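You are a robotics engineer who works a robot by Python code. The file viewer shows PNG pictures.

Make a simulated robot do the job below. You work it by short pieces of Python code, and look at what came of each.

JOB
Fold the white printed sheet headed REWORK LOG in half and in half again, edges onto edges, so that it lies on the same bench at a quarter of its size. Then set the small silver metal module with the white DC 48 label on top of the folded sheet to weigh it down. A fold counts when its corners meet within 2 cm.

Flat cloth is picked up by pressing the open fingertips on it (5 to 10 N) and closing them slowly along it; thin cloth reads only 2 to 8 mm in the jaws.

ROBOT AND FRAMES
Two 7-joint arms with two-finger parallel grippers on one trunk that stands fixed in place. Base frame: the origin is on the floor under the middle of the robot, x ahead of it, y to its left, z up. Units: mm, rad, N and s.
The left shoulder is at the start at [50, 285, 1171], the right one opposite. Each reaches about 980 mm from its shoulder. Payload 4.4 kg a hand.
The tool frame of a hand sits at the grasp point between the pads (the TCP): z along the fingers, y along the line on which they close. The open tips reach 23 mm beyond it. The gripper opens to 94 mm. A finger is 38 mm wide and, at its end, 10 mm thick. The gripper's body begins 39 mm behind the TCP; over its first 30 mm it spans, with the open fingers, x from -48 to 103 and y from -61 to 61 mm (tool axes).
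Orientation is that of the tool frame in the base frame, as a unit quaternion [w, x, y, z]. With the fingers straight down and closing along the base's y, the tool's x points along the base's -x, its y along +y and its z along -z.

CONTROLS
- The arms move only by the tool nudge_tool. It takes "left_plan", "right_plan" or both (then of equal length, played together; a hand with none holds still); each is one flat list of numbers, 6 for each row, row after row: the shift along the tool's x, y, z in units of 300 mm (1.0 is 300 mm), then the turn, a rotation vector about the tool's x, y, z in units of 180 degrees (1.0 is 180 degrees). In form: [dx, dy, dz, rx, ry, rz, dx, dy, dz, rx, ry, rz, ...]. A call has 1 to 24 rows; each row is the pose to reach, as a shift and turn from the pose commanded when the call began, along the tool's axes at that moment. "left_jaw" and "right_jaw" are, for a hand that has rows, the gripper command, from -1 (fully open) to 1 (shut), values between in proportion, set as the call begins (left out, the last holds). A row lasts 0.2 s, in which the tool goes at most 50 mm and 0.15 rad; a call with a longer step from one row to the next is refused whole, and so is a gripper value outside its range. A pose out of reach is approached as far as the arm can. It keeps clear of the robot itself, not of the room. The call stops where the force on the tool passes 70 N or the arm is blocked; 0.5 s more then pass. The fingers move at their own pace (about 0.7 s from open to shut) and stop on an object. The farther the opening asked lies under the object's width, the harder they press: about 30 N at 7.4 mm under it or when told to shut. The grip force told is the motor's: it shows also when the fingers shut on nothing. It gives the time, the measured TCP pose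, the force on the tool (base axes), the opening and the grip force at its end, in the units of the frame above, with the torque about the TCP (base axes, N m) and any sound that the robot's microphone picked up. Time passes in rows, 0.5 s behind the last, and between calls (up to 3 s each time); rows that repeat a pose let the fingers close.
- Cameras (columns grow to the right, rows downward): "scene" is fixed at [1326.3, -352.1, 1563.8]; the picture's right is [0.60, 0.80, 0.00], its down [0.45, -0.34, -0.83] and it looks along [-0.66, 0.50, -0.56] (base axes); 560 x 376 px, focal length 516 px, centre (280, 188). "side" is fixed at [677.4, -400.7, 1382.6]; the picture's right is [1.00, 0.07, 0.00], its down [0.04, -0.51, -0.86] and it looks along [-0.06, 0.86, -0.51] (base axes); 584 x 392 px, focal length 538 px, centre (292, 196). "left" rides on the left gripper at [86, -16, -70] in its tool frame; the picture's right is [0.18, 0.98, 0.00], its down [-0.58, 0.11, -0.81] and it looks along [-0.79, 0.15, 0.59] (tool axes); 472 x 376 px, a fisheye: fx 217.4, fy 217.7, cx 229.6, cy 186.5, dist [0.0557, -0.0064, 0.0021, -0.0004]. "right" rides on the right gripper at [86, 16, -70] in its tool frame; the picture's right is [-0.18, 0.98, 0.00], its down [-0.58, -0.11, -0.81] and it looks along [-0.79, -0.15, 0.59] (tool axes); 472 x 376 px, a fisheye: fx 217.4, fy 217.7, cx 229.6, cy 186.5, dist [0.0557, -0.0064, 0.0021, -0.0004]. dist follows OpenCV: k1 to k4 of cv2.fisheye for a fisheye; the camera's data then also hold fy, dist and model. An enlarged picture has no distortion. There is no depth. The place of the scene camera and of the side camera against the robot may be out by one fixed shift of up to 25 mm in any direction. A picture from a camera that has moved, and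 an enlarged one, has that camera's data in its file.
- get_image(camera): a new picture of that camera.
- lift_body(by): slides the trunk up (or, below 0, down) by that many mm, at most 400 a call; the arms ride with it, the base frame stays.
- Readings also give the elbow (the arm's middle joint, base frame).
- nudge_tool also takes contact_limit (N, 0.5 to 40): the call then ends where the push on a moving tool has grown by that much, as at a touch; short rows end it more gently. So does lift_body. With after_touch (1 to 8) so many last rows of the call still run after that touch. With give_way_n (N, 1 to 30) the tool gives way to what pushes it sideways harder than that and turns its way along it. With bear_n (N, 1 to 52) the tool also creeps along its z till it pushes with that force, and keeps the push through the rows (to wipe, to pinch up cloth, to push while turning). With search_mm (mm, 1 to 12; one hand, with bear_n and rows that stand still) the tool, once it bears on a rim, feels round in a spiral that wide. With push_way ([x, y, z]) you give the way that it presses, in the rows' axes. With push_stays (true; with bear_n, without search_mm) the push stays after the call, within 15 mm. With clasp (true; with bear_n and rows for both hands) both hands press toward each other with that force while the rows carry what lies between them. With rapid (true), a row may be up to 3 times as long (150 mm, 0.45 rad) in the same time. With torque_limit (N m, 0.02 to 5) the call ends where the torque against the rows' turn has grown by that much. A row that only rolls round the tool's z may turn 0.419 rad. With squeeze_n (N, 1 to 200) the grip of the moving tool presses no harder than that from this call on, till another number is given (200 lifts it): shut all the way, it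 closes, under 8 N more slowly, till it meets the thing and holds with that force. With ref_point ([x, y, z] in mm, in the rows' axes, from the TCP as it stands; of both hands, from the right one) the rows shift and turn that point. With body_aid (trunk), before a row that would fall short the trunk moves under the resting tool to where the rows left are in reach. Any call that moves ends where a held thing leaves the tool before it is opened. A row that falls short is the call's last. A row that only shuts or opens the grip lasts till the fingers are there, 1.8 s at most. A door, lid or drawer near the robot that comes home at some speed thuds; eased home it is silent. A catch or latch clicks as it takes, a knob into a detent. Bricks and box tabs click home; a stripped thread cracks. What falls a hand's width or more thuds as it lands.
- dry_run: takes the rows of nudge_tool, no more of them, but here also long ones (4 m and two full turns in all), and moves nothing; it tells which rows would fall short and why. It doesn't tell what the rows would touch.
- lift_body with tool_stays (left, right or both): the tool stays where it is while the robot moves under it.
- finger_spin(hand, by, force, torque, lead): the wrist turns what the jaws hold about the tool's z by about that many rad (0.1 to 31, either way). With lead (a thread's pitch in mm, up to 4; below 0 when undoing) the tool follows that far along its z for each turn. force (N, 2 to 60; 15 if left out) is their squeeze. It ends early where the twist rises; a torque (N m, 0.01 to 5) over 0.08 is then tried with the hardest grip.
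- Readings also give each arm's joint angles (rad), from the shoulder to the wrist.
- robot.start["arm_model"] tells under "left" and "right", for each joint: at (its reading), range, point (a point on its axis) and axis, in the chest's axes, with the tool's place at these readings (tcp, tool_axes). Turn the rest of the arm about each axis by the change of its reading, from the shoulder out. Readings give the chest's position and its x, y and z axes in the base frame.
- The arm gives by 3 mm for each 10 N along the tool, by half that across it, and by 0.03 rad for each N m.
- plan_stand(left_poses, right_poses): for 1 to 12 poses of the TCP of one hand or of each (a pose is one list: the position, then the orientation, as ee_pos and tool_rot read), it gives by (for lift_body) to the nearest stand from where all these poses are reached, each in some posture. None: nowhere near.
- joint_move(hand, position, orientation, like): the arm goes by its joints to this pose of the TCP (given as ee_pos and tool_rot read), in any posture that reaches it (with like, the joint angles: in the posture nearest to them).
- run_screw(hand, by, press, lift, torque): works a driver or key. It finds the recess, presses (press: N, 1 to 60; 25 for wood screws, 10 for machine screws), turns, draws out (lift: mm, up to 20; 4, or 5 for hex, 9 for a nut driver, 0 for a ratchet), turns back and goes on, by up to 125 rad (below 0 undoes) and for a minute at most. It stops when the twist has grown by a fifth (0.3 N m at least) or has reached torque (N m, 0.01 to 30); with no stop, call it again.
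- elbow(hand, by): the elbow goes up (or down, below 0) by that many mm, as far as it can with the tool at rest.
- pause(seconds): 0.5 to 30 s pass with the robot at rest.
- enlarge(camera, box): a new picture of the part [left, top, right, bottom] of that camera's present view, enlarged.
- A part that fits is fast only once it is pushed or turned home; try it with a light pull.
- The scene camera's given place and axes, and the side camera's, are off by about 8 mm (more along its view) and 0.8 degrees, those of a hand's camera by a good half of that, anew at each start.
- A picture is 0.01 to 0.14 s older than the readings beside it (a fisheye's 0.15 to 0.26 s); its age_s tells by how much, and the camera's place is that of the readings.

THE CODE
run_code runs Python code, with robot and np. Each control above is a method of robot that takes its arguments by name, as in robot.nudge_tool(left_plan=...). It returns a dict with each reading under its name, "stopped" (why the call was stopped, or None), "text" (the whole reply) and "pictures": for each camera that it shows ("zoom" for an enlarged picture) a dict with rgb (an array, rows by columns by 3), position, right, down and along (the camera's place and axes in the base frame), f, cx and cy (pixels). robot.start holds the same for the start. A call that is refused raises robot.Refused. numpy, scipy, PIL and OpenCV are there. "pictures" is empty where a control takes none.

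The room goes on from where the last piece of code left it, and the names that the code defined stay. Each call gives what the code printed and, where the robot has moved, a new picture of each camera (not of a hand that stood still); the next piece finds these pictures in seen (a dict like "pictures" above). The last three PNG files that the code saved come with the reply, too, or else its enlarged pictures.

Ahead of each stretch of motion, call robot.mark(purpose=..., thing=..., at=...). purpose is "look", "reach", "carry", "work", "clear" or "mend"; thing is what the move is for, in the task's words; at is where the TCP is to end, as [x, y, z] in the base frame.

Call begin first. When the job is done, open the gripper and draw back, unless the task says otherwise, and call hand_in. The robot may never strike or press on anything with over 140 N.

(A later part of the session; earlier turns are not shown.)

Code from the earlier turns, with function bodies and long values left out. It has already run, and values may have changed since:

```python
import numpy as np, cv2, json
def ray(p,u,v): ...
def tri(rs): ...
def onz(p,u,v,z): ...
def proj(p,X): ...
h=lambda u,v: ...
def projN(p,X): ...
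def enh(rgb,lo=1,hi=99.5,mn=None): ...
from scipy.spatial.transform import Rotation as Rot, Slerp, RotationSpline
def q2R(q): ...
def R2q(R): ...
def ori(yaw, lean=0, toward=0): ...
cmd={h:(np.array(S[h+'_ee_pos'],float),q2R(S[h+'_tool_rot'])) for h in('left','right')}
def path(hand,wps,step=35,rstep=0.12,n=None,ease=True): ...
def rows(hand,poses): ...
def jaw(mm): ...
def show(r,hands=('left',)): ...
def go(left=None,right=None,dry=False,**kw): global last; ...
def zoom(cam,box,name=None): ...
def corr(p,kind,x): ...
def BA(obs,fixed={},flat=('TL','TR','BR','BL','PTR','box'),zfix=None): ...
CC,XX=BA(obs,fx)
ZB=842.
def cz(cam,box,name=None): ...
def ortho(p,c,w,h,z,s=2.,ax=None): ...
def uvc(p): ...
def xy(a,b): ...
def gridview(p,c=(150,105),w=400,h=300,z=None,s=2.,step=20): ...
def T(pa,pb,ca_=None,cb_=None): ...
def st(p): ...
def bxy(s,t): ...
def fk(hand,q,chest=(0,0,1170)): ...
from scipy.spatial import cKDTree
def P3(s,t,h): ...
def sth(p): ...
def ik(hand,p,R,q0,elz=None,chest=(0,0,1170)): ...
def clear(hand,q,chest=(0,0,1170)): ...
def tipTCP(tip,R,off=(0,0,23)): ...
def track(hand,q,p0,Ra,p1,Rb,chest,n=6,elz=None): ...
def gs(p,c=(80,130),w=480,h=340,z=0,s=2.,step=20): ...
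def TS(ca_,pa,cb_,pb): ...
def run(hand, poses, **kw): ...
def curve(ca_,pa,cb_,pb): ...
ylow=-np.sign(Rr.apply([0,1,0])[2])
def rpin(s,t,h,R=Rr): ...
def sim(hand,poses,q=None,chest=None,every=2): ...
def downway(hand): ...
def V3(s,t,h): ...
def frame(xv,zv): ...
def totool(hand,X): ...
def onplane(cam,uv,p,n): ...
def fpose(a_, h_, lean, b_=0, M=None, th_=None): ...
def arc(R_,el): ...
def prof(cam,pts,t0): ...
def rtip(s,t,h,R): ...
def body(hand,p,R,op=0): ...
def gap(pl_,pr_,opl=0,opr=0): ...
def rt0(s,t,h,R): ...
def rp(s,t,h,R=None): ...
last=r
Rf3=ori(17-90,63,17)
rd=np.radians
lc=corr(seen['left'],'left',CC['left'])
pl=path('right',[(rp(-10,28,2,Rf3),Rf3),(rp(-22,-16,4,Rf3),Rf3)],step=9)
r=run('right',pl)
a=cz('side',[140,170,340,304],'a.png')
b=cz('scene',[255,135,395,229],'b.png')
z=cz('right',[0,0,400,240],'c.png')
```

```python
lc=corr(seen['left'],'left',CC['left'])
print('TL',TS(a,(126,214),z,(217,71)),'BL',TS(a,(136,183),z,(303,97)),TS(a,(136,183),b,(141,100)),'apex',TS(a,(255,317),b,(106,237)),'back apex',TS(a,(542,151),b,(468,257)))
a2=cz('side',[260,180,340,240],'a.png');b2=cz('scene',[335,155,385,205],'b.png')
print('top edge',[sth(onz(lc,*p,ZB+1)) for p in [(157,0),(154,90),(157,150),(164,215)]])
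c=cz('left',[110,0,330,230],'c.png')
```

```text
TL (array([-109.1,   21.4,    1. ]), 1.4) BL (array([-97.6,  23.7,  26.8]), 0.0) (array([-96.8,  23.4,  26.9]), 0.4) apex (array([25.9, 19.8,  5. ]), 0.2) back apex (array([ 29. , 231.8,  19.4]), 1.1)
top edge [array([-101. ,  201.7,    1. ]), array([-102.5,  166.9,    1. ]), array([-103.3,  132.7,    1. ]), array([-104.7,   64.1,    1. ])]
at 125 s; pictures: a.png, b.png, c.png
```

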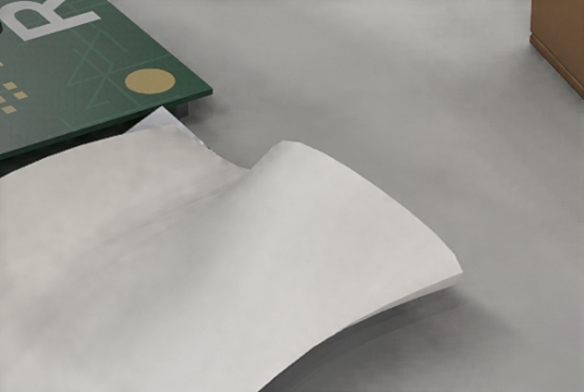

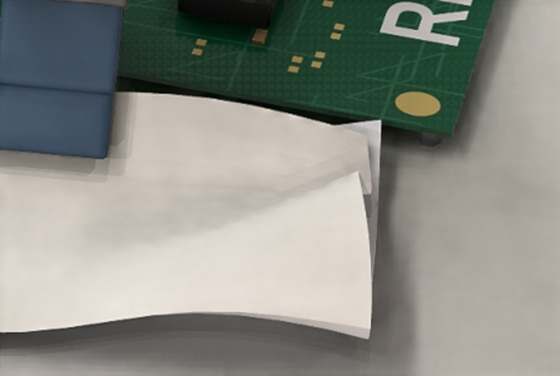

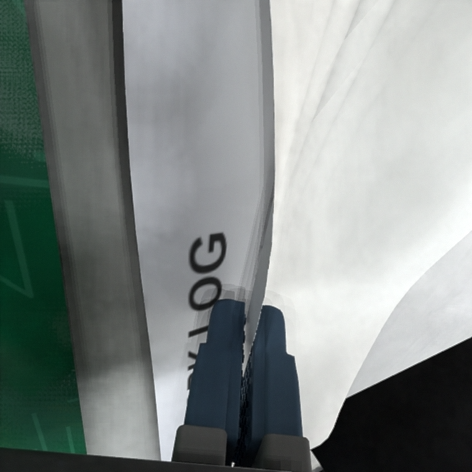

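```python
print('TR',TS(a2,(161,106),b2,(381,120)),'BR',TS(a2,(180,125),b2,(364,133)),'dip',TS(a2,(247,169),b2,(371,193)),'hump',TS(a2,(287,140),b2,(358,172)),'apex',TS(a2,(462,273),b2,(369,338)))
print(last['text'][:800])
```

```text
TR (array([-101.3,  234.4,   13.6]), 0.5) BR (array([-85.5, 228.5,  17.1]), 0.1) dip (array([-59.2, 231.8,  11.9]), 0.7) hump (array([-34.6, 225.4,  35.6]), 0.6) apex (array([ 30.4, 231.6,  19.1]), 1.7)
time_s: 125.4
left_ee_pos: [536.0, 381.0, 867.7]
left_tool_rot: [0.26, 0.89, 0.358, 0.11]
left_force: [-1.8, -3.8, 21.1]
left_still pressing with: 22
left_torque: [-0.16, -0.48, -0.17]
left_opening: 1.7
left_finger_force: 30.3
left_joint angles: [1.204, 1.302, -1.545, 1.991, 1.405, -0.742, -1.691]
left_elbow: [173.8, 682.7, 1111.3]
right_ee_pos: [463.5, 233.0, 860.8]
right_tool_rot: [0.308, 0.512, 0.687, 0.414]
right_force: [-0.2, 0.5, 0.1]
right_torque: [-0.01, 0.03, 0.0]
right_opening: 0.2
right_finger_force: 23.4
right_joint angles: [1.553, -0.33, -2.11, 1.616, -2.712, 1.41, 0.518]
right_elbow: [439.4, -133.7, 1138.6]
right joints allow a turn about the tool's z of: [2.618, -3.665]
trunk travel left (down, up): [-235.0, 329.0]
chest position: [-2.5, -1.9, 1156.5]
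chest axes: [[1.0, 0.0,
at 125 s; pictures: none, as the robot has not moved
```

```python
Rf2=ori(15-90,54,15)
pl=path('right',[(rp(-14,-8,34,Rf3),Rf3),(rp(8,30,36,Rf2),Rf2),(rp(15,38,20,Rf2),Rf2),(rp(16,38,6,Rf2),Rf2)],step=14,rstep=0.08)
print([gap(cmd['left'],p) for p in pl[::2]]);q=sim('right',pl,every=3)
robot.mark(purpose='work',thing='press the near end of the first crease',at=rp(16,38,0,Rf2).tolist())
r=run('right',pl)
print(clear('right',r['right_joint angles'],r['chest position']))
r=go(right=[(rp(16,38,h,Rf2),Rf2) for h in (3,1,-1,-3,-5)],contact_limit=7)
r=go(right=[cmd['right']]*5,bear_n=18,push_way=downway('right'),push_stays=True)
print(sth(np.array(r['right_ee_pos'])+q2R(r['right_tool_rot']).apply((0,ylow*11,23))),clear('right',r['right_joint angles'],r['chest position']),r['left_force'])
a=cz('side',[140,170,340,304],'a.png');b=cz('scene',[255,135,395,229],'b.png');z=cz('right',[0,0,400,240],'c.png')
```

```text
[89, 82, 55, 29, 20]
0 0.0 [1.58, -0.33, -2.09, 1.63, -2.71, 1.42, 0.51] [ 216. -306.  306.] [114, 54, 48, 171]
3 0.0 [1.61, -0.3, -2.04, 1.62, -2.64, 1.38, 0.45] [ 226. -311.  321.] [126, 58, 58, 183]
6 0.0 [1.6, -0.29, -2.0, 1.49, -2.51, 1.27, 0.32] [ 229. -312.  319.] [126, 47, 77, 201]
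9 0.0 [1.56, -0.3, -2.04, 1.44, -2.54, 1.24, 0.33] [ 225. -311.  300.] [113, 27, 65, 193]
t 127.8 stopped None
right pos [530.3, 246.3, 863.3] z [ 77.  20. -60.] y [58. 15. 80.] F [0.4, 1.1, 0.6] T [0.03, -0.04, 0.01] open 0.2 grip 23.4 elbow [446.0, -145.0, 1134.5] q [1.543, -0.298, -2.035, 1.436, -2.532, 1.229, 0.323]
chest [-2.5, -1.9, 1156.5]
{'upper': 111, 'fore': 22, 'hand': 62, 'cam': 189}
t 129.1 stopped stopped in row 4 (right hand): the force on the tool changed by as much as was asked; the commanded pose now lies on the row's line, as far along as the tool got
right pos [530.2, 245.1, 863.1] z [ 77.  20. -60.] y [58. 15. 80.] F [0.7, -0.4, 2.2] T [0.04, -0.07, -0.04] open 0.2 grip 23.8 elbow [447.4, -145.3, 1134.0] q [1.541, -0.3, -2.035, 1.436, -2.534, 1.229, 0.325]
chest [-2.6, -1.9, 1156.4]
t 130.2 stopped None
right pos [529.9, 245.0, 862.7] z [ 78.  21. -59.] y [57. 15. 81.] F [3.1, 0.3, 18.8] T [0.15, -0.3, -0.05] open 0.2 grip 23.5 elbow [445.5, -144.4, 1131.6] q [1.538, -0.3, -2.04, 1.435, -2.552, 1.232, 0.335]
chest [-4.0, -3.1, 1154.7]
[17.9 36.5 -1.8] {'upper': 110, 'fore': 20, 'hand': 58, 'cam': 186} [0.5, -4.0, 21.8]
at 130 s; pictures: scene, right, side, a.png, b.png, c.png
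```

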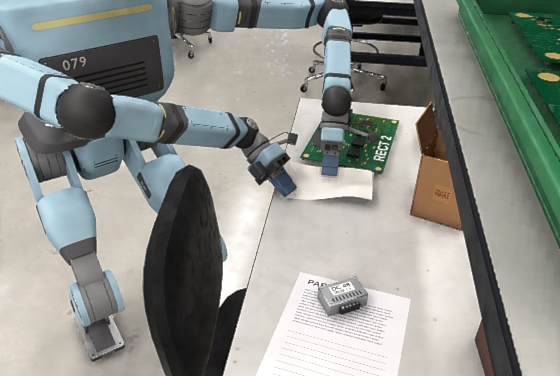

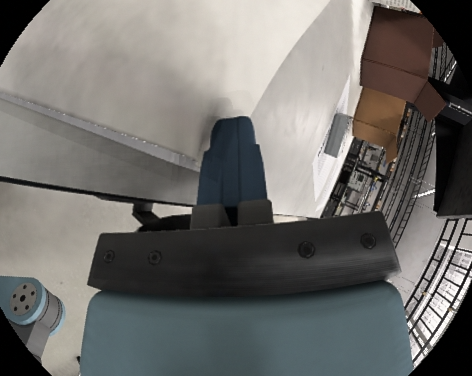

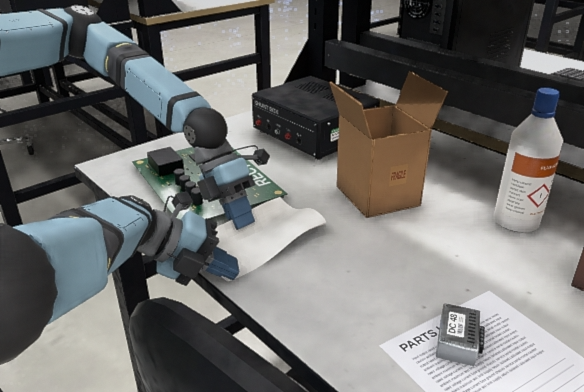

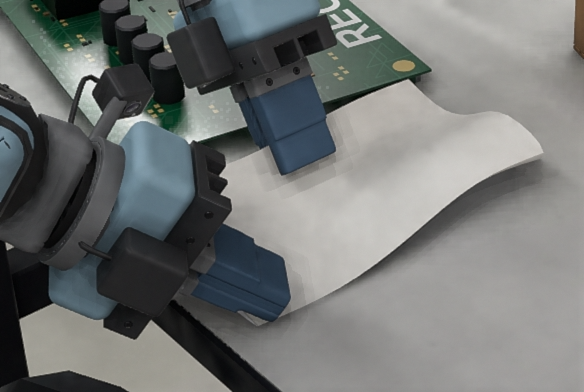

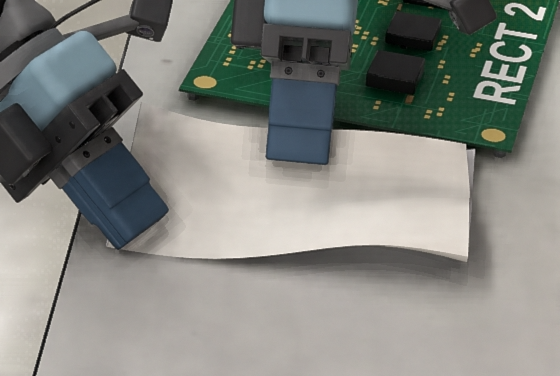

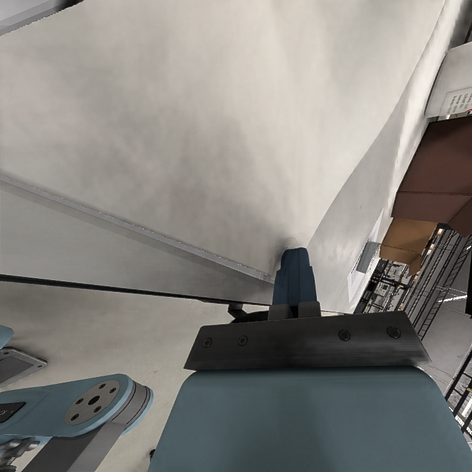

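```python
pL=np.array(last['left_ee_pos']);RL=q2R(last['left_tool_rot']);cmd['left']=(pL,RL);zL=RL.apply([0,0,1])
out=pL+[0,0,7]-zL*34+V3(-4,0,0)
pl=[(pL+[0,0,4],RL),(pL+[0,0,7],RL)]
print([gap(p,cmd['right'],16) for p in pl+[(out,RL)]])
robot.mark(purpose='clear',thing='edge of the REWORK LOG sheet',at=out.tolist())
r=go(left=pl)
r=go(left=[cmd['left']]*2+path('left',[(out,RL)],step=11,ease=False),left_jaw=jaw(15))
print(r['right_force'],r.get('right_still pressing with'))
a=cz('side',[140,170,340,304],'a.png');b=cz('scene',[255,135,395,229],'b.png');c=cz('left',[60,0,330,230],'c.png')
```

```text
[21, 21, 42]
t 130.9 stopped None
left pos [535.7, 381.3, 867.8] z [ 38. -38. -85.] y [ 58. -61.  53.] F [1.8, -2.8, 11.1] T [-0.02, -0.37, -0.11] open 1.7 grip 29.8 elbow [172.0, 685.5, 1109.3] q [1.206, 1.3, -1.543, 1.991, 1.403, -0.756, -1.686]
chest [-2.0, -1.7, 1154.6]
t 134.2 stopped None
left pos [521.6, 400.0, 892.0] z [ 37. -38. -85.] y [ 60. -61.  52.] F [-0.5, 0.3, 0.6] T [-0.04, 0.01, 0.03] open 14.7 grip 0.0 elbow [146.8, 694.2, 1120.0] q [1.225, 1.365, -1.515, 2.032, 1.466, -0.805, -1.724]
chest [-1.6, -1.2, 1154.9]
[-0.5, -2.0, 18.5] 18
at 134 s; pictures: scene, left, side, a.png, b.png, c.png
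```

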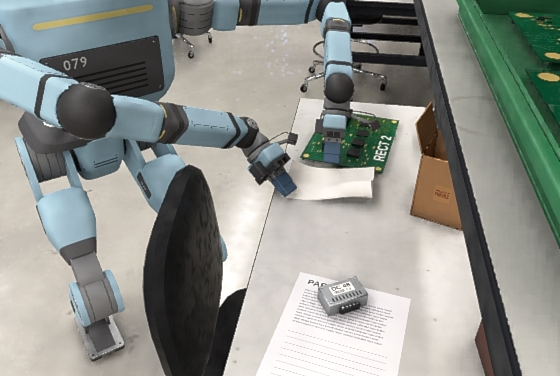

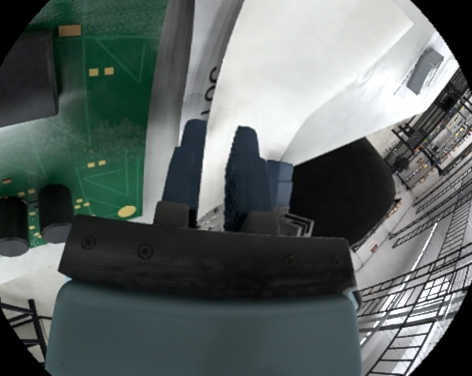

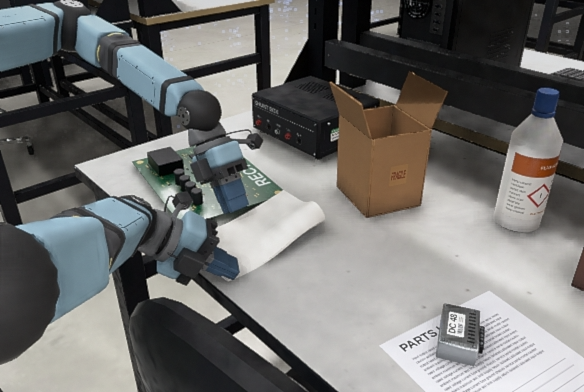

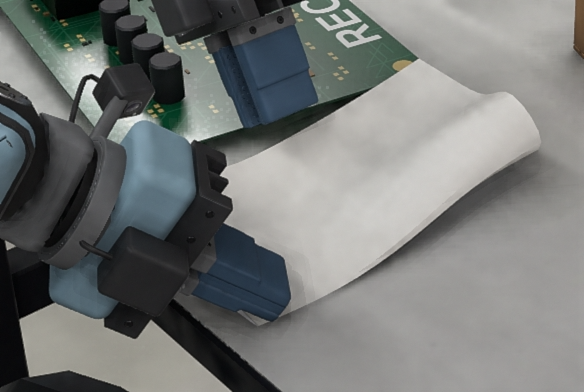

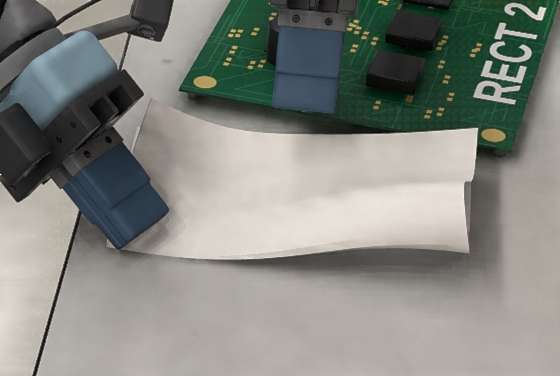

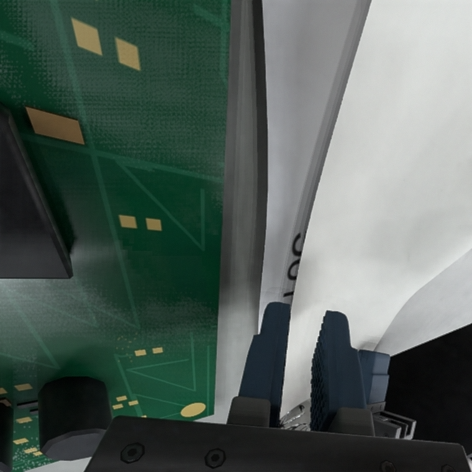

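```python
print('BR',TS(a,(418,59),b,(477,127)),'back apex',TS(a,(540,147),b,(468,252)),'hump',TS(a,(503,92),b,(468,181)))
print('bottom edge',[sth(onz(c,*p,ZB+1)) for p in [(253,0),(266,150),(262,290)]])
Rc0=ori(-45,20,-135);Rc1=ori(-45,0,-135)
def lt(s,t,h,R): return tipTCP(P3(s,t,h),R)
plc=path('left',[(lt(-60,135,62,ori(-115,18,-50)),ori(-115,18,-50)),(lt(8,105,50,ori(-55,16,-130)),ori(-55,16,-130)),(lt(19,80,20,Rc0),Rc0)],step=20,rstep=0.13)
sw=[(lt(19+0.015*(t_-80),t_,2,ori(-45,l_,-135)),ori(-45,l_,-135)) for t_,l_ in [(80,20),(120,16),(160,9),(195,3),(222,0)]]
print(len(plc),[gap(p,cmd['right']) for p in plc[::2]+sw])
boxpts=np.array([[765,425,842],[709,543,842],[870,477,842],[758,420,1005],[704,525,1005],[865,470,1005],[736,414,1068],[683,510,1070]],float)
def seg(a_,b_): return a_+np.linspace(0,1,20)[:,None]*(b_-a_)
BOX=np.vstack([seg(seg(boxpts[i],boxpts[j])[k],seg(boxpts[m],boxpts[n])[k]) for i,j,m,n in [(0,1,3,4),(0,2,3,5),(3,4,6,7)] for k in range(20)])
BT=cKDTree(BOX)
def boxgap(p): return round(BT.query(body('left',*p))[0].min())
print([boxgap(p) for p in plc[::2]+sw])
go(left=plc+sw,dry=True)
```

```text
BR (array([-91.3, 234.5,  32. ]), 0.2) back apex (array([ 27.5, 231.5,  21.7]), 1.1) hump (array([ -2.6, 228. ,  49.7]), 0.2)
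bottom edge [array([-104.3,  218.4,    1. ]), array([-100.4,  191.1,    1. ]), array([-101.6,  136.5,    1. ])]
16 [43, 48, 47, 43, 53, 42, 40, 16, 4, 38, 68, 95, 114]
[134, 126, 119, 108, 100, 95, 91, 87, 92, 65, 50, 39, 24]
every row is in reach
at 134 s; pictures: scene, side
```

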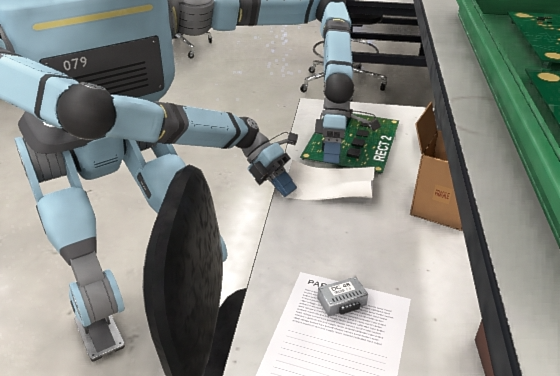

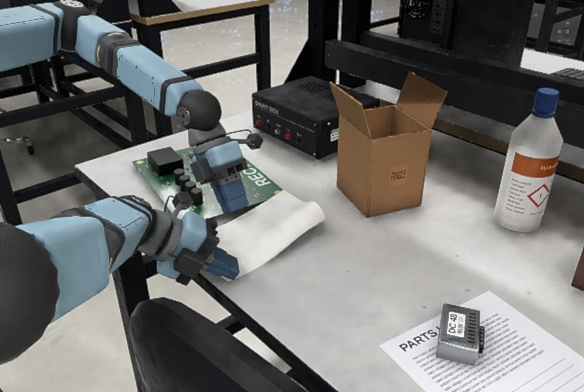

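```python
Rc0=ori(-45,22,-135)
plc=path('left',[(lt(-60,135,62,ori(-115,18,-50)),ori(-115,18,-50)),(lt(8,112,48,ori(-55,18,-130)),ori(-55,18,-130)),(lt(22,98,11,Rc0),Rc0)],step=20,rstep=0.13)
print([gap(p,cmd['right']) for p in plc[-4:]+[(lt(22,98,4,Rc0),Rc0)]])
robot.mark(purpose='reach',thing='first crease',at=lt(22,98,4,Rc0).tolist())
r=run('left',plc,left_jaw=1)
r=go(left=[(lt(22,98,h,Rc0),Rc0) for h in (8,6,4,2,0)],contact_limit=5)
h0=sth(np.array(r['left_ee_pos'])+q2R(r['left_tool_rot']).apply([0,0,23]))[2];print(h0)
Rc1=ori(-45,13,-135)
robot.mark(purpose='work',thing='run the first crease',at=lt(24,222,2,ori(-45)).tolist())
r=go(left=[cmd['left']]+path('left',[(lt(23,150,h0-1.2,Rc1),Rc1)],step=8),bear_n=5,push_way=downway('left'))
print(sth(np.array(r['left_ee_pos'])+q2R(r['left_tool_rot']).apply([0,0,23])),r['right_force'],r.get('right_still pressing with'))
a=cz('side',[160,170,360,304],'a.png');b=cz('scene',[255,135,395,229],'b.png');c=cz('left',[40,0,440,230],'c.png')
```

```text
[45, 39, 26, 21, 23]
t 137.7 stopped None
left pos [595.4, 300.1, 866.5] z [-29. -25. -92.] y [ 64.  66. -38.] F [0.8, 4.0, 12.2] T [-0.03, -0.16, 0.09] open 0.1 grip 0.2 elbow [335.5, 586.1, 1079.3] q [1.312, 0.845, -1.534, 1.552, 1.794, -1.475, -0.106]
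chest [-2.5, -1.4, 1154.4]
t 138.8 stopped stopped in row 2 (left hand): the force on the tool changed by as much as was asked; the commanded pose now lies on the row's line, as far along as the tool got
left pos [596.3, 298.5, 866.7] z [-29. -25. -92.] y [ 64.  67. -38.] F [1.9, 1.5, 2.8] T [-0.01, -0.06, 0.04] open 0.1 grip 0.7 elbow [335.5, 586.1, 1079.3] q [1.311, 0.845, -1.531, 1.555, 1.792, -1.477, -0.099]
chest [-1.6, -0.4, 1154.5]
3.4481566034926345
t 140.8 stopped None
left pos [627.4, 327.2, 866.8] z [-17. -16. -97.] y [ 69.  69. -23.] F [-0.1, 0.7, 0.5] T [0.02, 0.0, 0.03] open 0.1 grip 0.0 elbow [336.2, 585.2, 1086.4] q [1.337, 0.845, -1.541, 1.513, 1.658, -1.454, -0.143]
chest [-1.3, -0.3, 1154.6]
[ 22.6 147.8   2.4] [0.3, 0.7, 19.2] 18
at 141 s; pictures: scene, left, side, a.png, b.png, c.png
```

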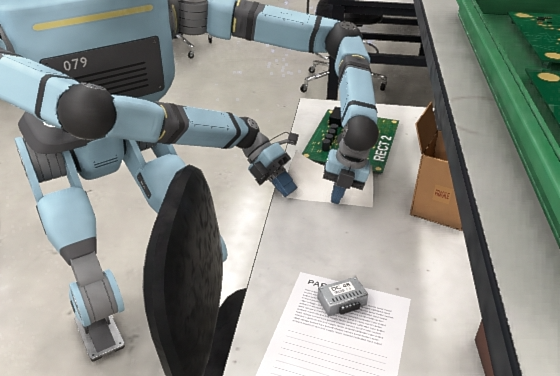

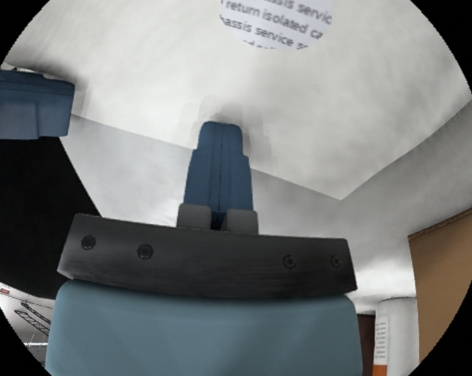

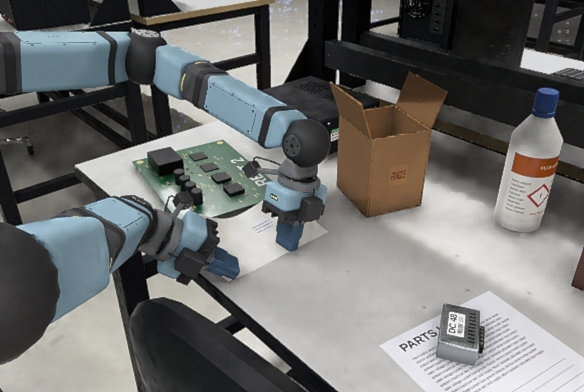

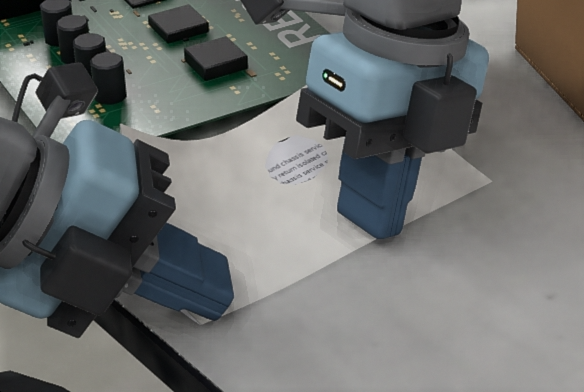

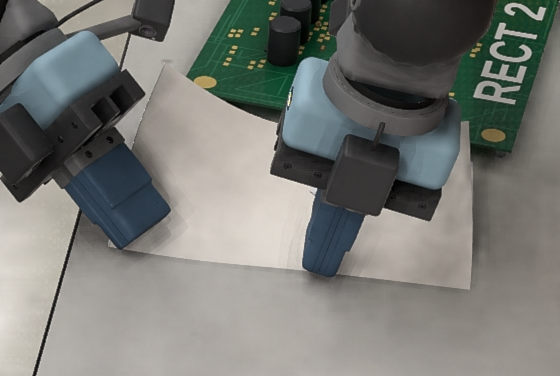

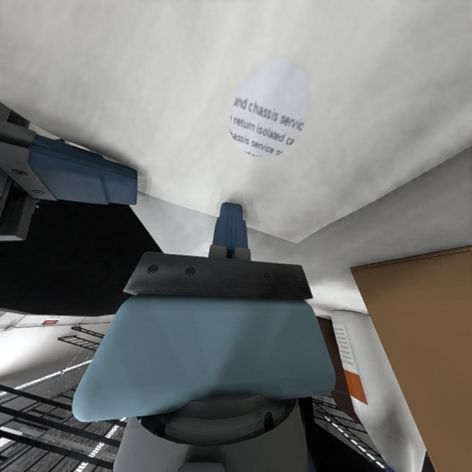

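```python
print('back crease',TS(a,(491,182),b,(470,289)),'BL',TS(a,(121,124),b,(165,61)),'front crease',TS(a,(203,325),b,(107,245)))
a2=cz('side',[225,195,305,250],'a.png');z=cz('right',[0,0,400,240],'c.png');c=cz('left',[150,0,400,120],'b.png')
```

```text
back crease (array([ 32.8, 235. ,  -1.8]), 0.1) BL (array([-70.2,  41.2,  73. ]), 0.4) front crease (array([29.8, 21. ,  1.7]), 0.5)
at 141 s; pictures: a.png, c.png, b.png
```

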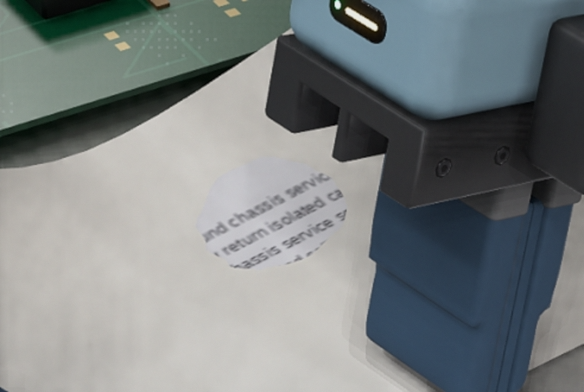

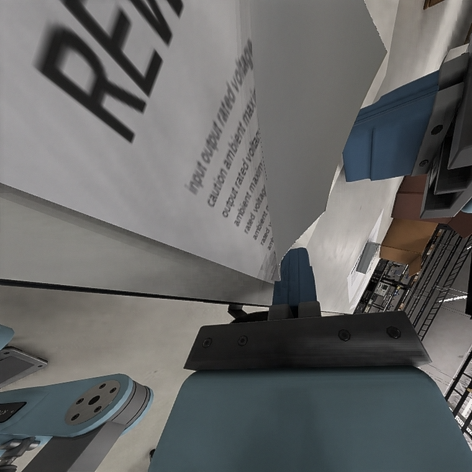

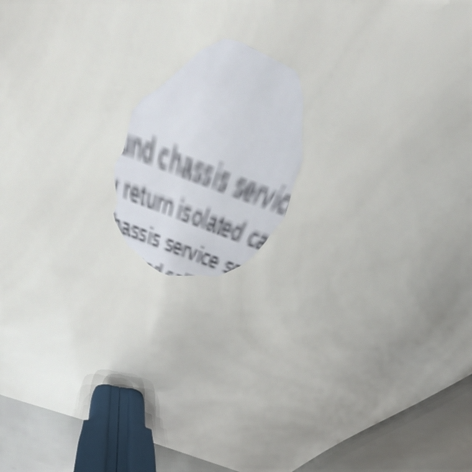

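```python
def tip(hand,r=None):
    r=last if r is None else r
    return sth(np.array(r[hand+'_ee_pos'])+q2R(r[hand+'_tool_rot']).apply([0,0,23]))
def sync(*hs):
    for h in hs: cmd[h]=(np.array(last[h+'_ee_pos'],float),q2R(last[h+'_tool_rot']))
Rc2=ori(-45,2,-135)
r=go(left=[cmd['left']]+path('left',[(lt(23,222,0.3,Rc2),Rc2)],step=8),bear_n=6,push_way=downway('left'))
print(tip('left'))
robot.mark(purpose='clear',thing='first crease',at=lt(20,170,75,ori(-45,10,-135)).tolist())
r=run('left',path('left',[(lt(23,215,30,Rc2),Rc2),(lt(20,175,80,ori(-45,8,-135)),ori(-45,8,-135))],step=18))
print(tip('left'));sync('left')
a=cz('side',[160,170,360,304],'a.png');b=cz('scene',[255,135,395,229],'b.png');c=cz('left',[40,0,440,230],'c.png')
```

```text
t 143.6 stopped None
left pos [676.0, 377.0, 863.6] z [  -3.   -2. -100.] y [71. 71. -3.] F [-0.4, -1.2, 1.1] T [0.0, 0.04, 0.01] open 0.1 grip 0.1 elbow [340.6, 582.5, 1091.8] q [1.361, 0.831, -1.559, 1.405, 1.491, -1.414, -0.209]
chest [-1.4, -0.3, 1154.7]
[ 21.9 221.9  -1.4]
t 145.3 stopped None
left pos [643.3, 345.5, 943.6] z [ -9. -10. -99.] y [ 70.  70. -13.] F [-0.3, -1.2, 0.1] T [0.01, 0.03, 0.0] open 0.1 grip 0.1 elbow [331.4, 593.9, 1116.5] q [1.433, 0.873, -1.497, 1.543, 1.616, -1.548, -0.122]
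chest [-0.4, -0.2, 1155.9]
[ 21.2 174.3  78.8]
at 145 s; pictures: scene, left, side, a.png, b.png, c.png
```

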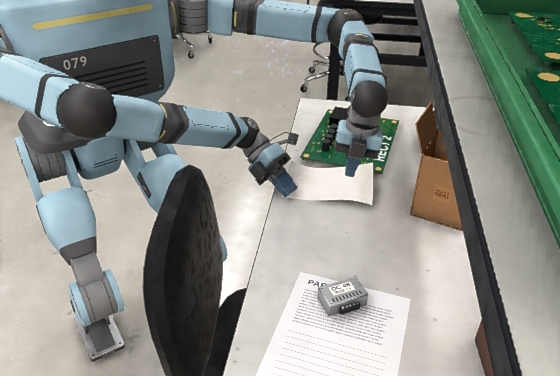

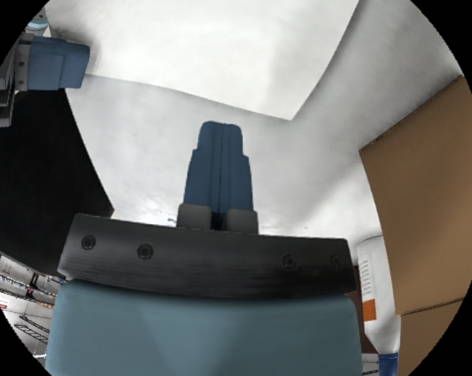

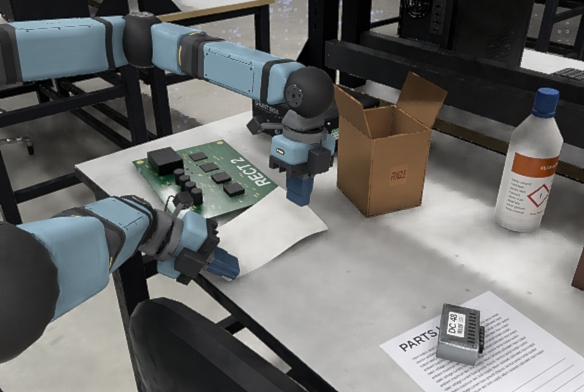

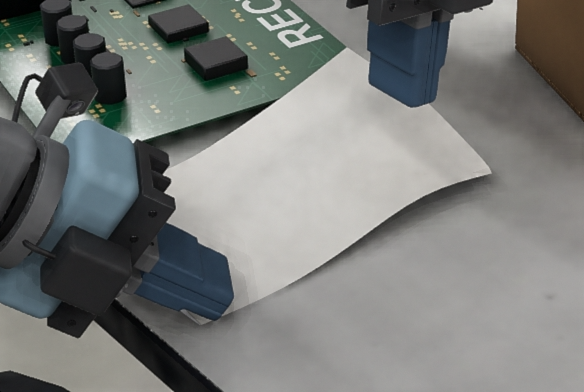

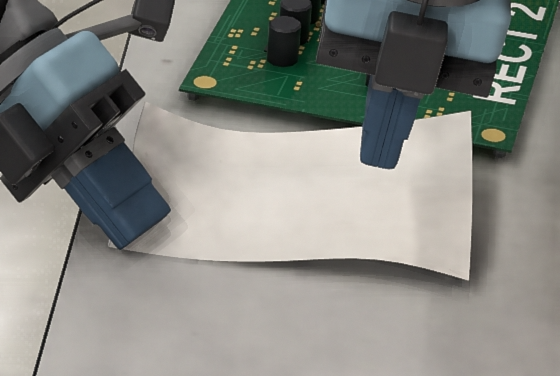

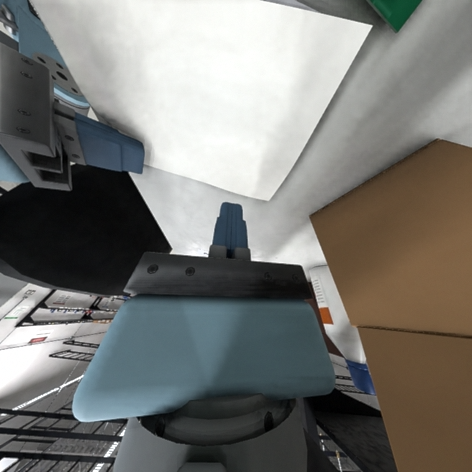

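```python
print('BR',TS(a,(346,46),b,(471,111)),TS(c,(372,24),b,(471,111)),'back crease',TS(a,(492,173),b,(469,280)))
z=cz('right',[0,0,330,200],'c.png');c=cz('left',[150,0,460,140],'b.png');a=cz('side',[260,175,350,250],'a.png')
print(clear('right',last['right_joint angles'],last['chest position']),last['chest position'])
```

```text
BR (array([-99.5, 230.1,  39.1]), 1.0) (array([-98.7, 228.3,  37.4]), 1.9) back crease (array([ 34.8, 233.6,   6.3]), 0.3)
{'upper': 107, 'fore': 19, 'hand': 61, 'cam': 190} [-0.4, -0.2, 1155.9]
at 145 s; pictures: c.png, b.png, a.png
```

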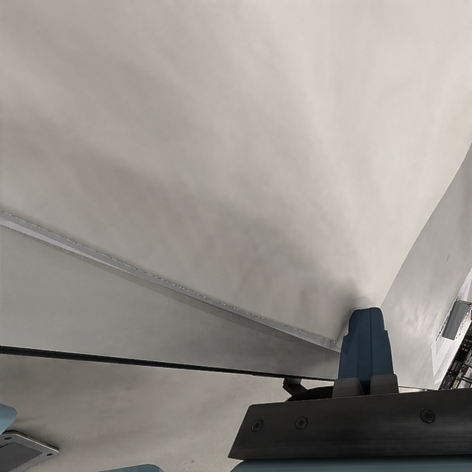

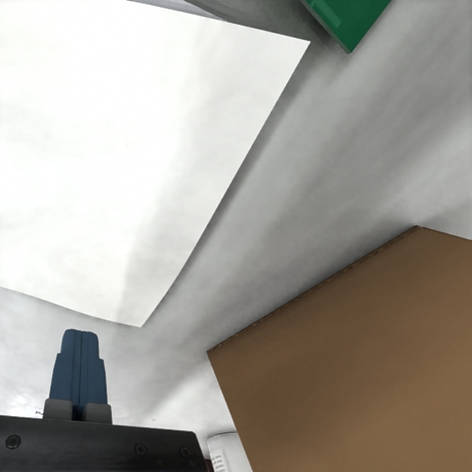

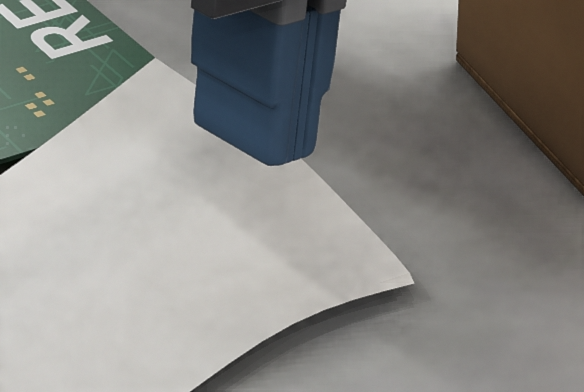

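```python
def Rclamp(az,lean,tilt=0):
    zv=ori(0,lean,az).apply([0,0,1])
    sv=V3(np.cos(rd(tilt)),0,np.sin(rd(tilt)))
    yv=np.cross(sv,zv);yv/=np.linalg.norm(yv)
    if yv[2]<0:yv=-yv
    return Rot.from_matrix(np.c_[np.cross(yv,zv),yv,zv])
Rk=Rclamp(25,62);print(Rk.apply(np.eye(3)).round(2))
sync('right')
plr=path('right',[(rp(10,25,22,Rf2),Rf2),(rt0(-36,-66,32,Rk),Rk)],step=18,rstep=0.1)
q=sim('right',plr+[(rt0(-30,-50,8,Rk),Rk),(rt0(-26,-18,5,Rk),Rk),(rt0(-26,10,50,Rk),Rk),(rt0(-26,36,80,Rk),Rk)])
Rd0=ori(-45);Rd1=ori(-134)
dragp=[(lt(-28,128,0,Rd0),Rd0),(lt(0,112,0,ori(-65)),ori(-65)),(lt(14,62,0,ori(-105)),ori(-105)),(lt(3,22,0,Rd1),Rd1)]
print([gap(p,plr[-1],70,30) for p in dragp])
go(right=plr,dry=True);go(left=dragp,dry=True)
```

```text
[[-0.5  0.9 -0.1]
 [ 0.3  0.3  0.9]
 [ 0.8  0.4 -0.5]]
0 0.0 [1.55, -0.29, -2.03, 1.46, -2.54, 1.25, 0.33] [ 229. -310.  299.] [112, 26, 65, 192]
2 0.0 [1.59, -0.28, -2.02, 1.55, -2.56, 1.29, 0.35] [ 234. -312.  313.] [122, 41, 61, 185]
4 0.0 [1.62, -0.28, -2.06, 1.65, -2.63, 1.32, 0.36] [ 236. -313.  322.] [128, 52, 46, 168]
6 0.0 [1.64, -0.28, -2.09, 1.76, -2.69, 1.36, 0.38] [ 235. -313.  331.] [133, 67, 34, 157]
8 0.0 [1.65, -0.29, -2.12, 1.85, -2.74, 1.41, 0.4] [ 231. -311.  337.] [136, 82, 27, 156]
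10 0.0 [1.61, -0.32, -2.16, 1.68, -2.76, 1.3, 0.37] [ 221. -305.  317.] [120, 51, 32, 152]
12 0.0 [1.71, -0.33, -2.04, 1.59, -2.63, 1.21, 0.23] [ 215. -306.  358.] [147, 79, 93, 209]
[116, 106, 63, 33]
every row is in reach
every row is in reach
at 145 s; pictures: scene, side
```

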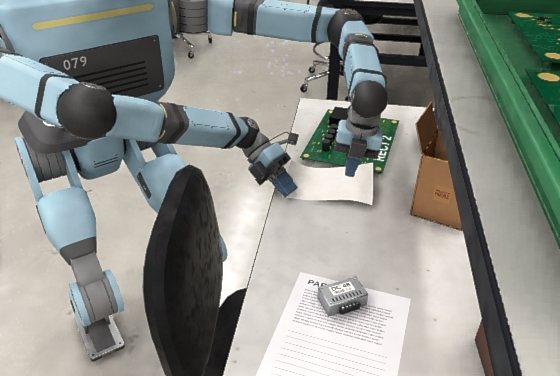

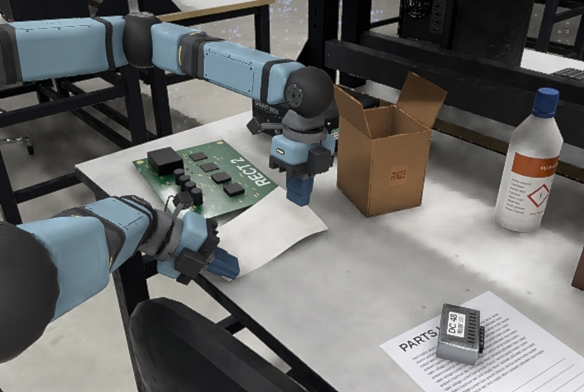

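```python
print(gap(dragp[0],cmd['right'],70,0))
robot.mark(purpose='reach',thing='folded REWORK LOG sheet',at=dragp[0][0].tolist())
r=run('left',path('left',[(lt(-22,135,38,Rd0),Rd0),(lt(-28,128,6,Rd0),Rd0)],step=18),left_jaw=jaw(70),squeeze_n=200)
r=go(left=[(lt(-28,128,h,Rd0),Rd0) for h in (3,1,-1,-3,-5)],contact_limit=5)
r=go(left=[cmd['left']]*3,bear_n=6,push_stays=True)
robot.mark(purpose='clear',thing='first crease',at=plr[-1][0].tolist())
sync('right')
r=run('right',path('right',[(rp(10,27,24,Rf2),Rf2),(rt0(-36,-66,36,Rk),Rk)],step=18,rstep=0.1))
print(tip('right'),clear('right',r['right_joint angles'],r['chest position']));sync('right','left')
a=cz('side',[160,170,360,304],'a.png');b=cz('scene',[255,135,395,229],'b.png');z=cz('right',[100,0,400,200],'c.png')
```

```text
22
t 147.2 stopped None
left pos [573.1, 346.2, 872.9] z [  -0.   -0. -100.] y [70. 71. -0.] F [0.3, 0.3, -0.2] T [0.02, 0.03, 0.0] open 70.0 grip 0.1 elbow [295.0, 628.6, 1098.1] q [1.358, 0.983, -1.587, 1.796, 1.417, -1.414, 0.042]
chest [-1.8, 0.5, 1155.0]
t 148.9 stopped stopped in row 5 (left hand): the force on the tool changed by as much as was asked; the commanded pose now lies on the row's line, as far along as the tool got
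left pos [573.1, 345.7, 863.8] z [  -0.   -0. -100.] y [71. 71. -0.] F [-0.5, 0.4, 2.7] T [0.04, -0.08, 0.02] open 70.0 grip 0.0 elbow [294.1, 624.8, 1097.8] q [1.344, 0.981, -1.588, 1.789, 1.407, -1.401, 0.04]
chest [-1.8, 0.5, 1154.9]
t 149.7 stopped None
left pos [573.0, 345.7, 863.5] z [   0.    0. -100.] y [70. 71.  0.] F [0.2, 0.5, 5.8] T [0.09, -0.17, 0.0] open 70.0 grip 0.1 elbow [294.1, 624.8, 1097.8] q [1.342, 0.981, -1.588, 1.791, 1.401, -1.398, 0.042]
chest [-2.2, 0.3, 1155.0]
t 152.0 stopped None
right pos [412.3, 204.3, 882.5] z [ 79.  37. -49.] y [36. 36. 86.] F [0.4, -0.1, -0.6] T [0.04, -0.02, 0.0] open 0.2 grip 23.5 elbow [451.0, -148.8, 1174.7] q [1.648, -0.284, -2.11, 1.847, -2.728, 1.408, 0.379]
chest [-0.6, 0.7, 1154.5]
[-35.5 -67.   29.3] {'upper': 134, 'fore': 80, 'hand': 26, 'cam': 156}
at 152 s; pictures: scene, right, left, side, a.png, b.png, c.png
```

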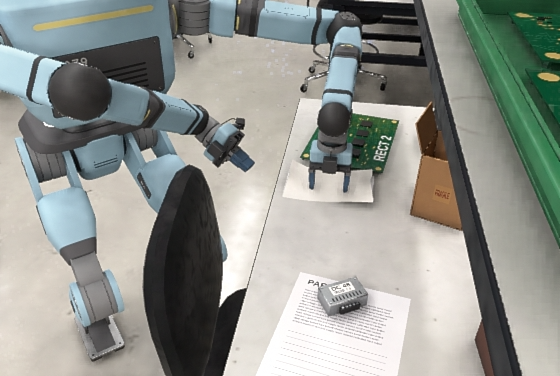

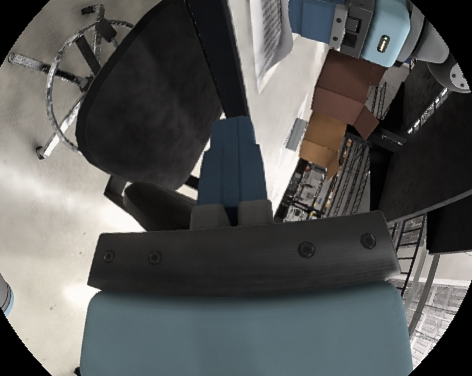

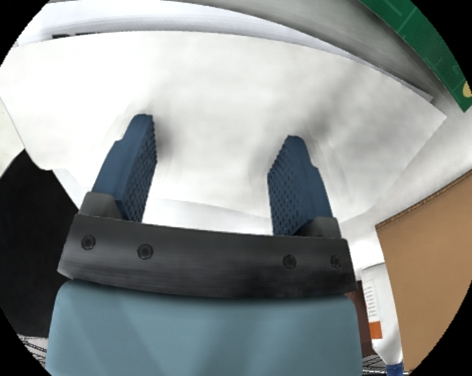

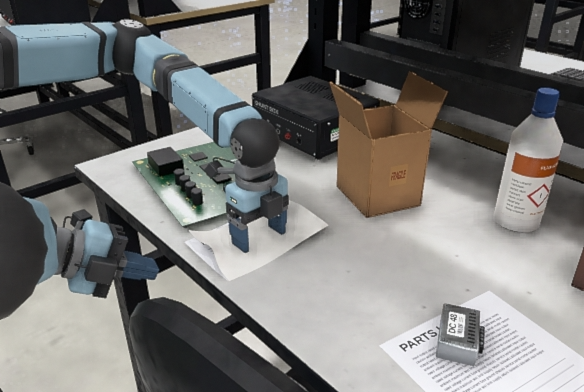

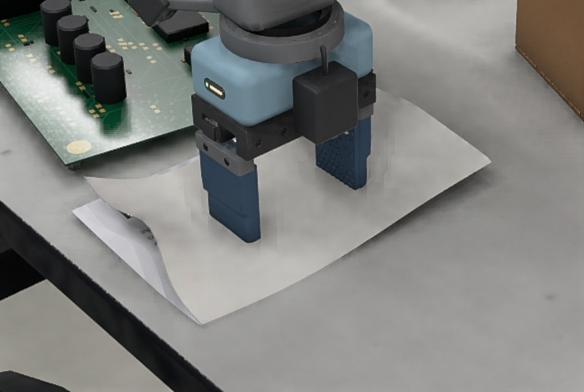

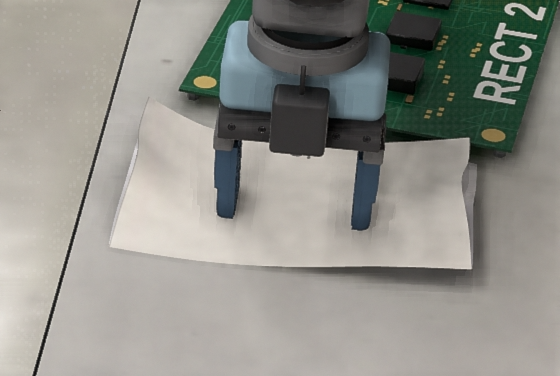

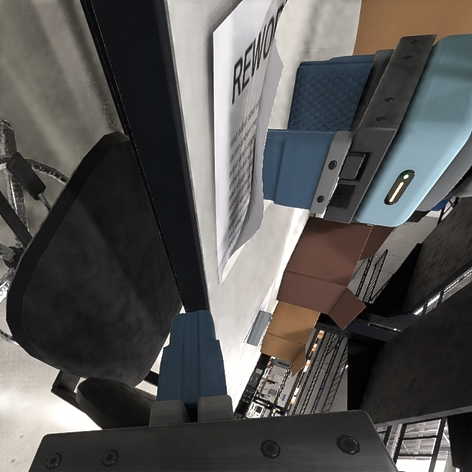

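```python
h0=tip('left')[2]
dragp=[(lt(0,112,h0,ori(-65)),ori(-65)),(lt(14,62,h0,ori(-105)),ori(-105)),(lt(3,22,h0,Rd1),Rd1)]
pl=path('left',dragp,step=14,rstep=0.11);print(len(pl))
robot.mark(purpose='carry',thing='folded REWORK LOG sheet, turned for the second fold',at=pl[-1][0].tolist())
r=go(left=pl,bear_n=6,push_stays=True)
print(tip('left'))
a=cz('side',[110,170,350,331],'a.png');b=cz('scene',[235,140,375,234],'b.png');z=cz('right',[100,0,400,220],'c.png')
```

```text
16
t 155.6 stopped None
left pos [520.7, 248.0, 863.7] z [  -0.   -0. -100.] y [ 72. -69.   0.] F [1.7, 0.5, 6.5] T [0.03, -0.09, 0.0] open 70.0 grip 0.0 elbow [326.1, 593.2, 1090.0] q [1.347, 0.873, -1.623, 1.962, 1.356, -1.421, -1.229]
chest [-0.4, 0.8, 1154.4]
[ 3.3 21.6 -1.3]
at 156 s; pictures: scene, left, side, a.png, b.png, c.png
```

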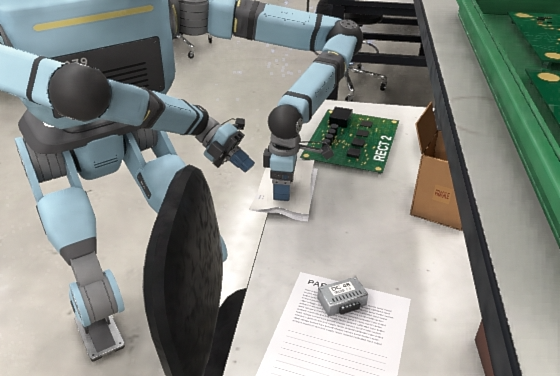

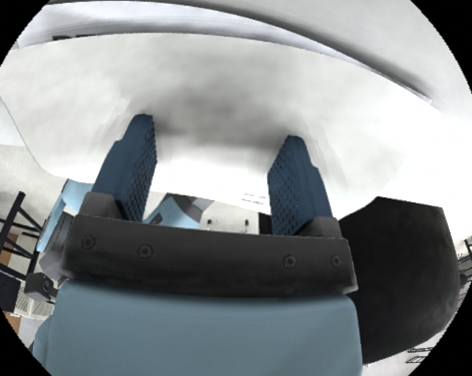

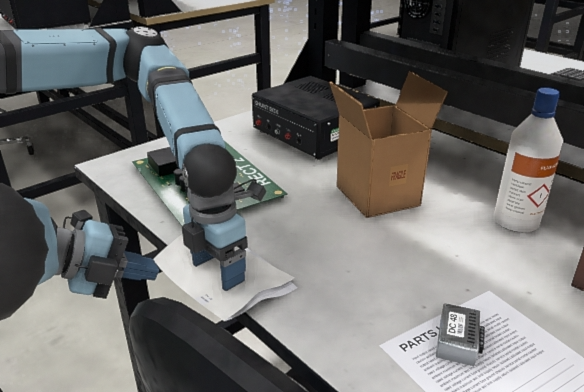

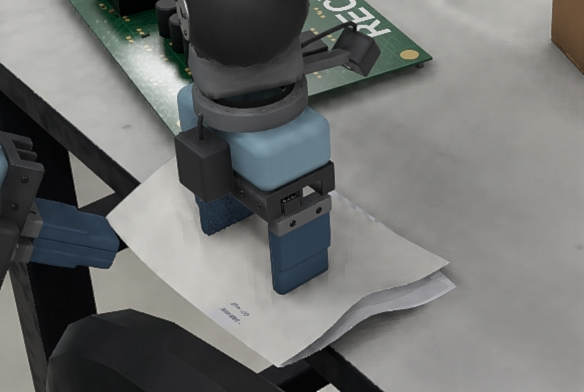

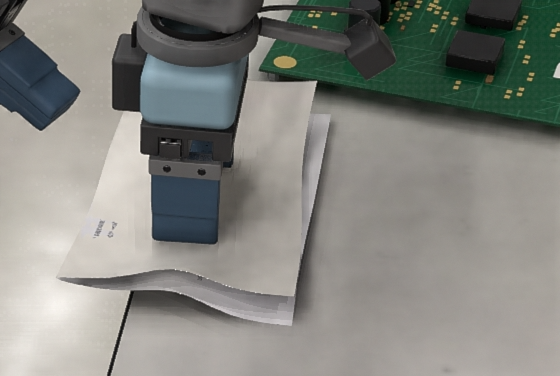

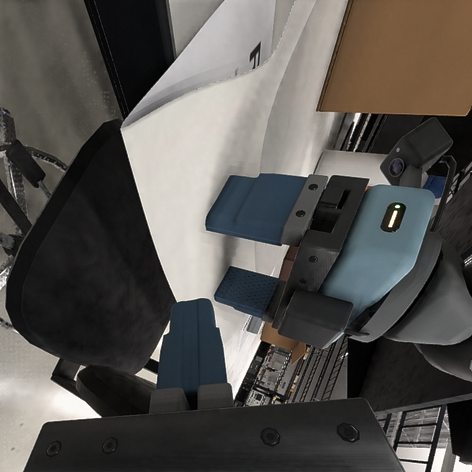

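```python
print('spine -s',TS(a,(107,217),z,(121,128)),'spine +s',TS(a,(276,367),b,(57,278)))
print('top corner +s',TS(a,(450,263),b,(296,295)),'bottom corner +s',TS(a,(457,286),b,(292,326)))
print('-s corners',sth(onz(b,329,114,ZB+1)))
_=curve(z,[(135,180),(152,235),(168,285)],a,[(107,217),(140,262),(175,297),(215,331),(250,357),(276,367)])
print('hump',TS(a,(360,305),b,(178,270)))
```

```text
spine -s (array([-106.5,  -38.1,   -3.8]), 0.1) spine +s (array([104.9, -41.8,  10.9]), 0.3)
top corner +s (array([103.2,  93.6,  14. ]), 0.7) bottom corner +s (array([110.8,  93.1,  -1. ]), 0.2)
-s corners [-108.1   92.4    1. ]
(135, 180) [-91.8 -39.5  -4.9] 0.0
(152, 235) [-70.  -42.7  -3.9] 0.0
(168, 285) [-38.2 -46.   -3.1] 0.0
hump (array([97.2, 25.4, 16.7]), 2.4)
at 156 s; pictures: none, as the robot has not moved
```

```python
sync('right')
pk=rt0(-36,-25,0,Rk)
pl=path('right',[(rt0(-40,-64,8,Rk),Rk),(rt0(-39,-52,1,Rk),Rk),(pk,Rk)],step=11)
print([gap(cmd['left'],p,70,40) for p in pl])
B_=body('right',pk,Rk,40);Bs=np.c_[st(B_),B_[:,2]-ZB];print('below bench max t',Bs[Bs[:,2]<0,1].max())
robot.mark(purpose='reach',thing='crease of the folded REWORK LOG sheet',at=pk.tolist())
r=run('right',pl,right_jaw=jaw(38))
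print(tip('right'),clear('right',r['right_joint angles'],r['chest position']))
a=cz('side',[110,200,270,307],'a.png');z=cz('right',[150,30,330,210],'c.png')
```

```text
[34, 40, 43, 32, 22, 12, 7]
below bench max t -29.85553246809795
t 158.4 stopped None
right pos [439.4, 232.9, 854.8] z [ 80.  38. -47.] y [35. 35. 87.] F [0.2, 0.1, 0.2] T [-0.03, 0.02, -0.01] open 38.0 grip 0.2 elbow [443.5, -134.8, 1153.5] q [1.593, -0.326, -2.15, 1.698, -2.773, 1.325, 0.37]
chest [-0.4, 0.7, 1155.0]
[-36.7 -27.3   2. ] {'upper': 114, 'fore': 55, 'hand': 35, 'cam': 156}
at 158 s; pictures: scene, right, side, a.png, c.png
```

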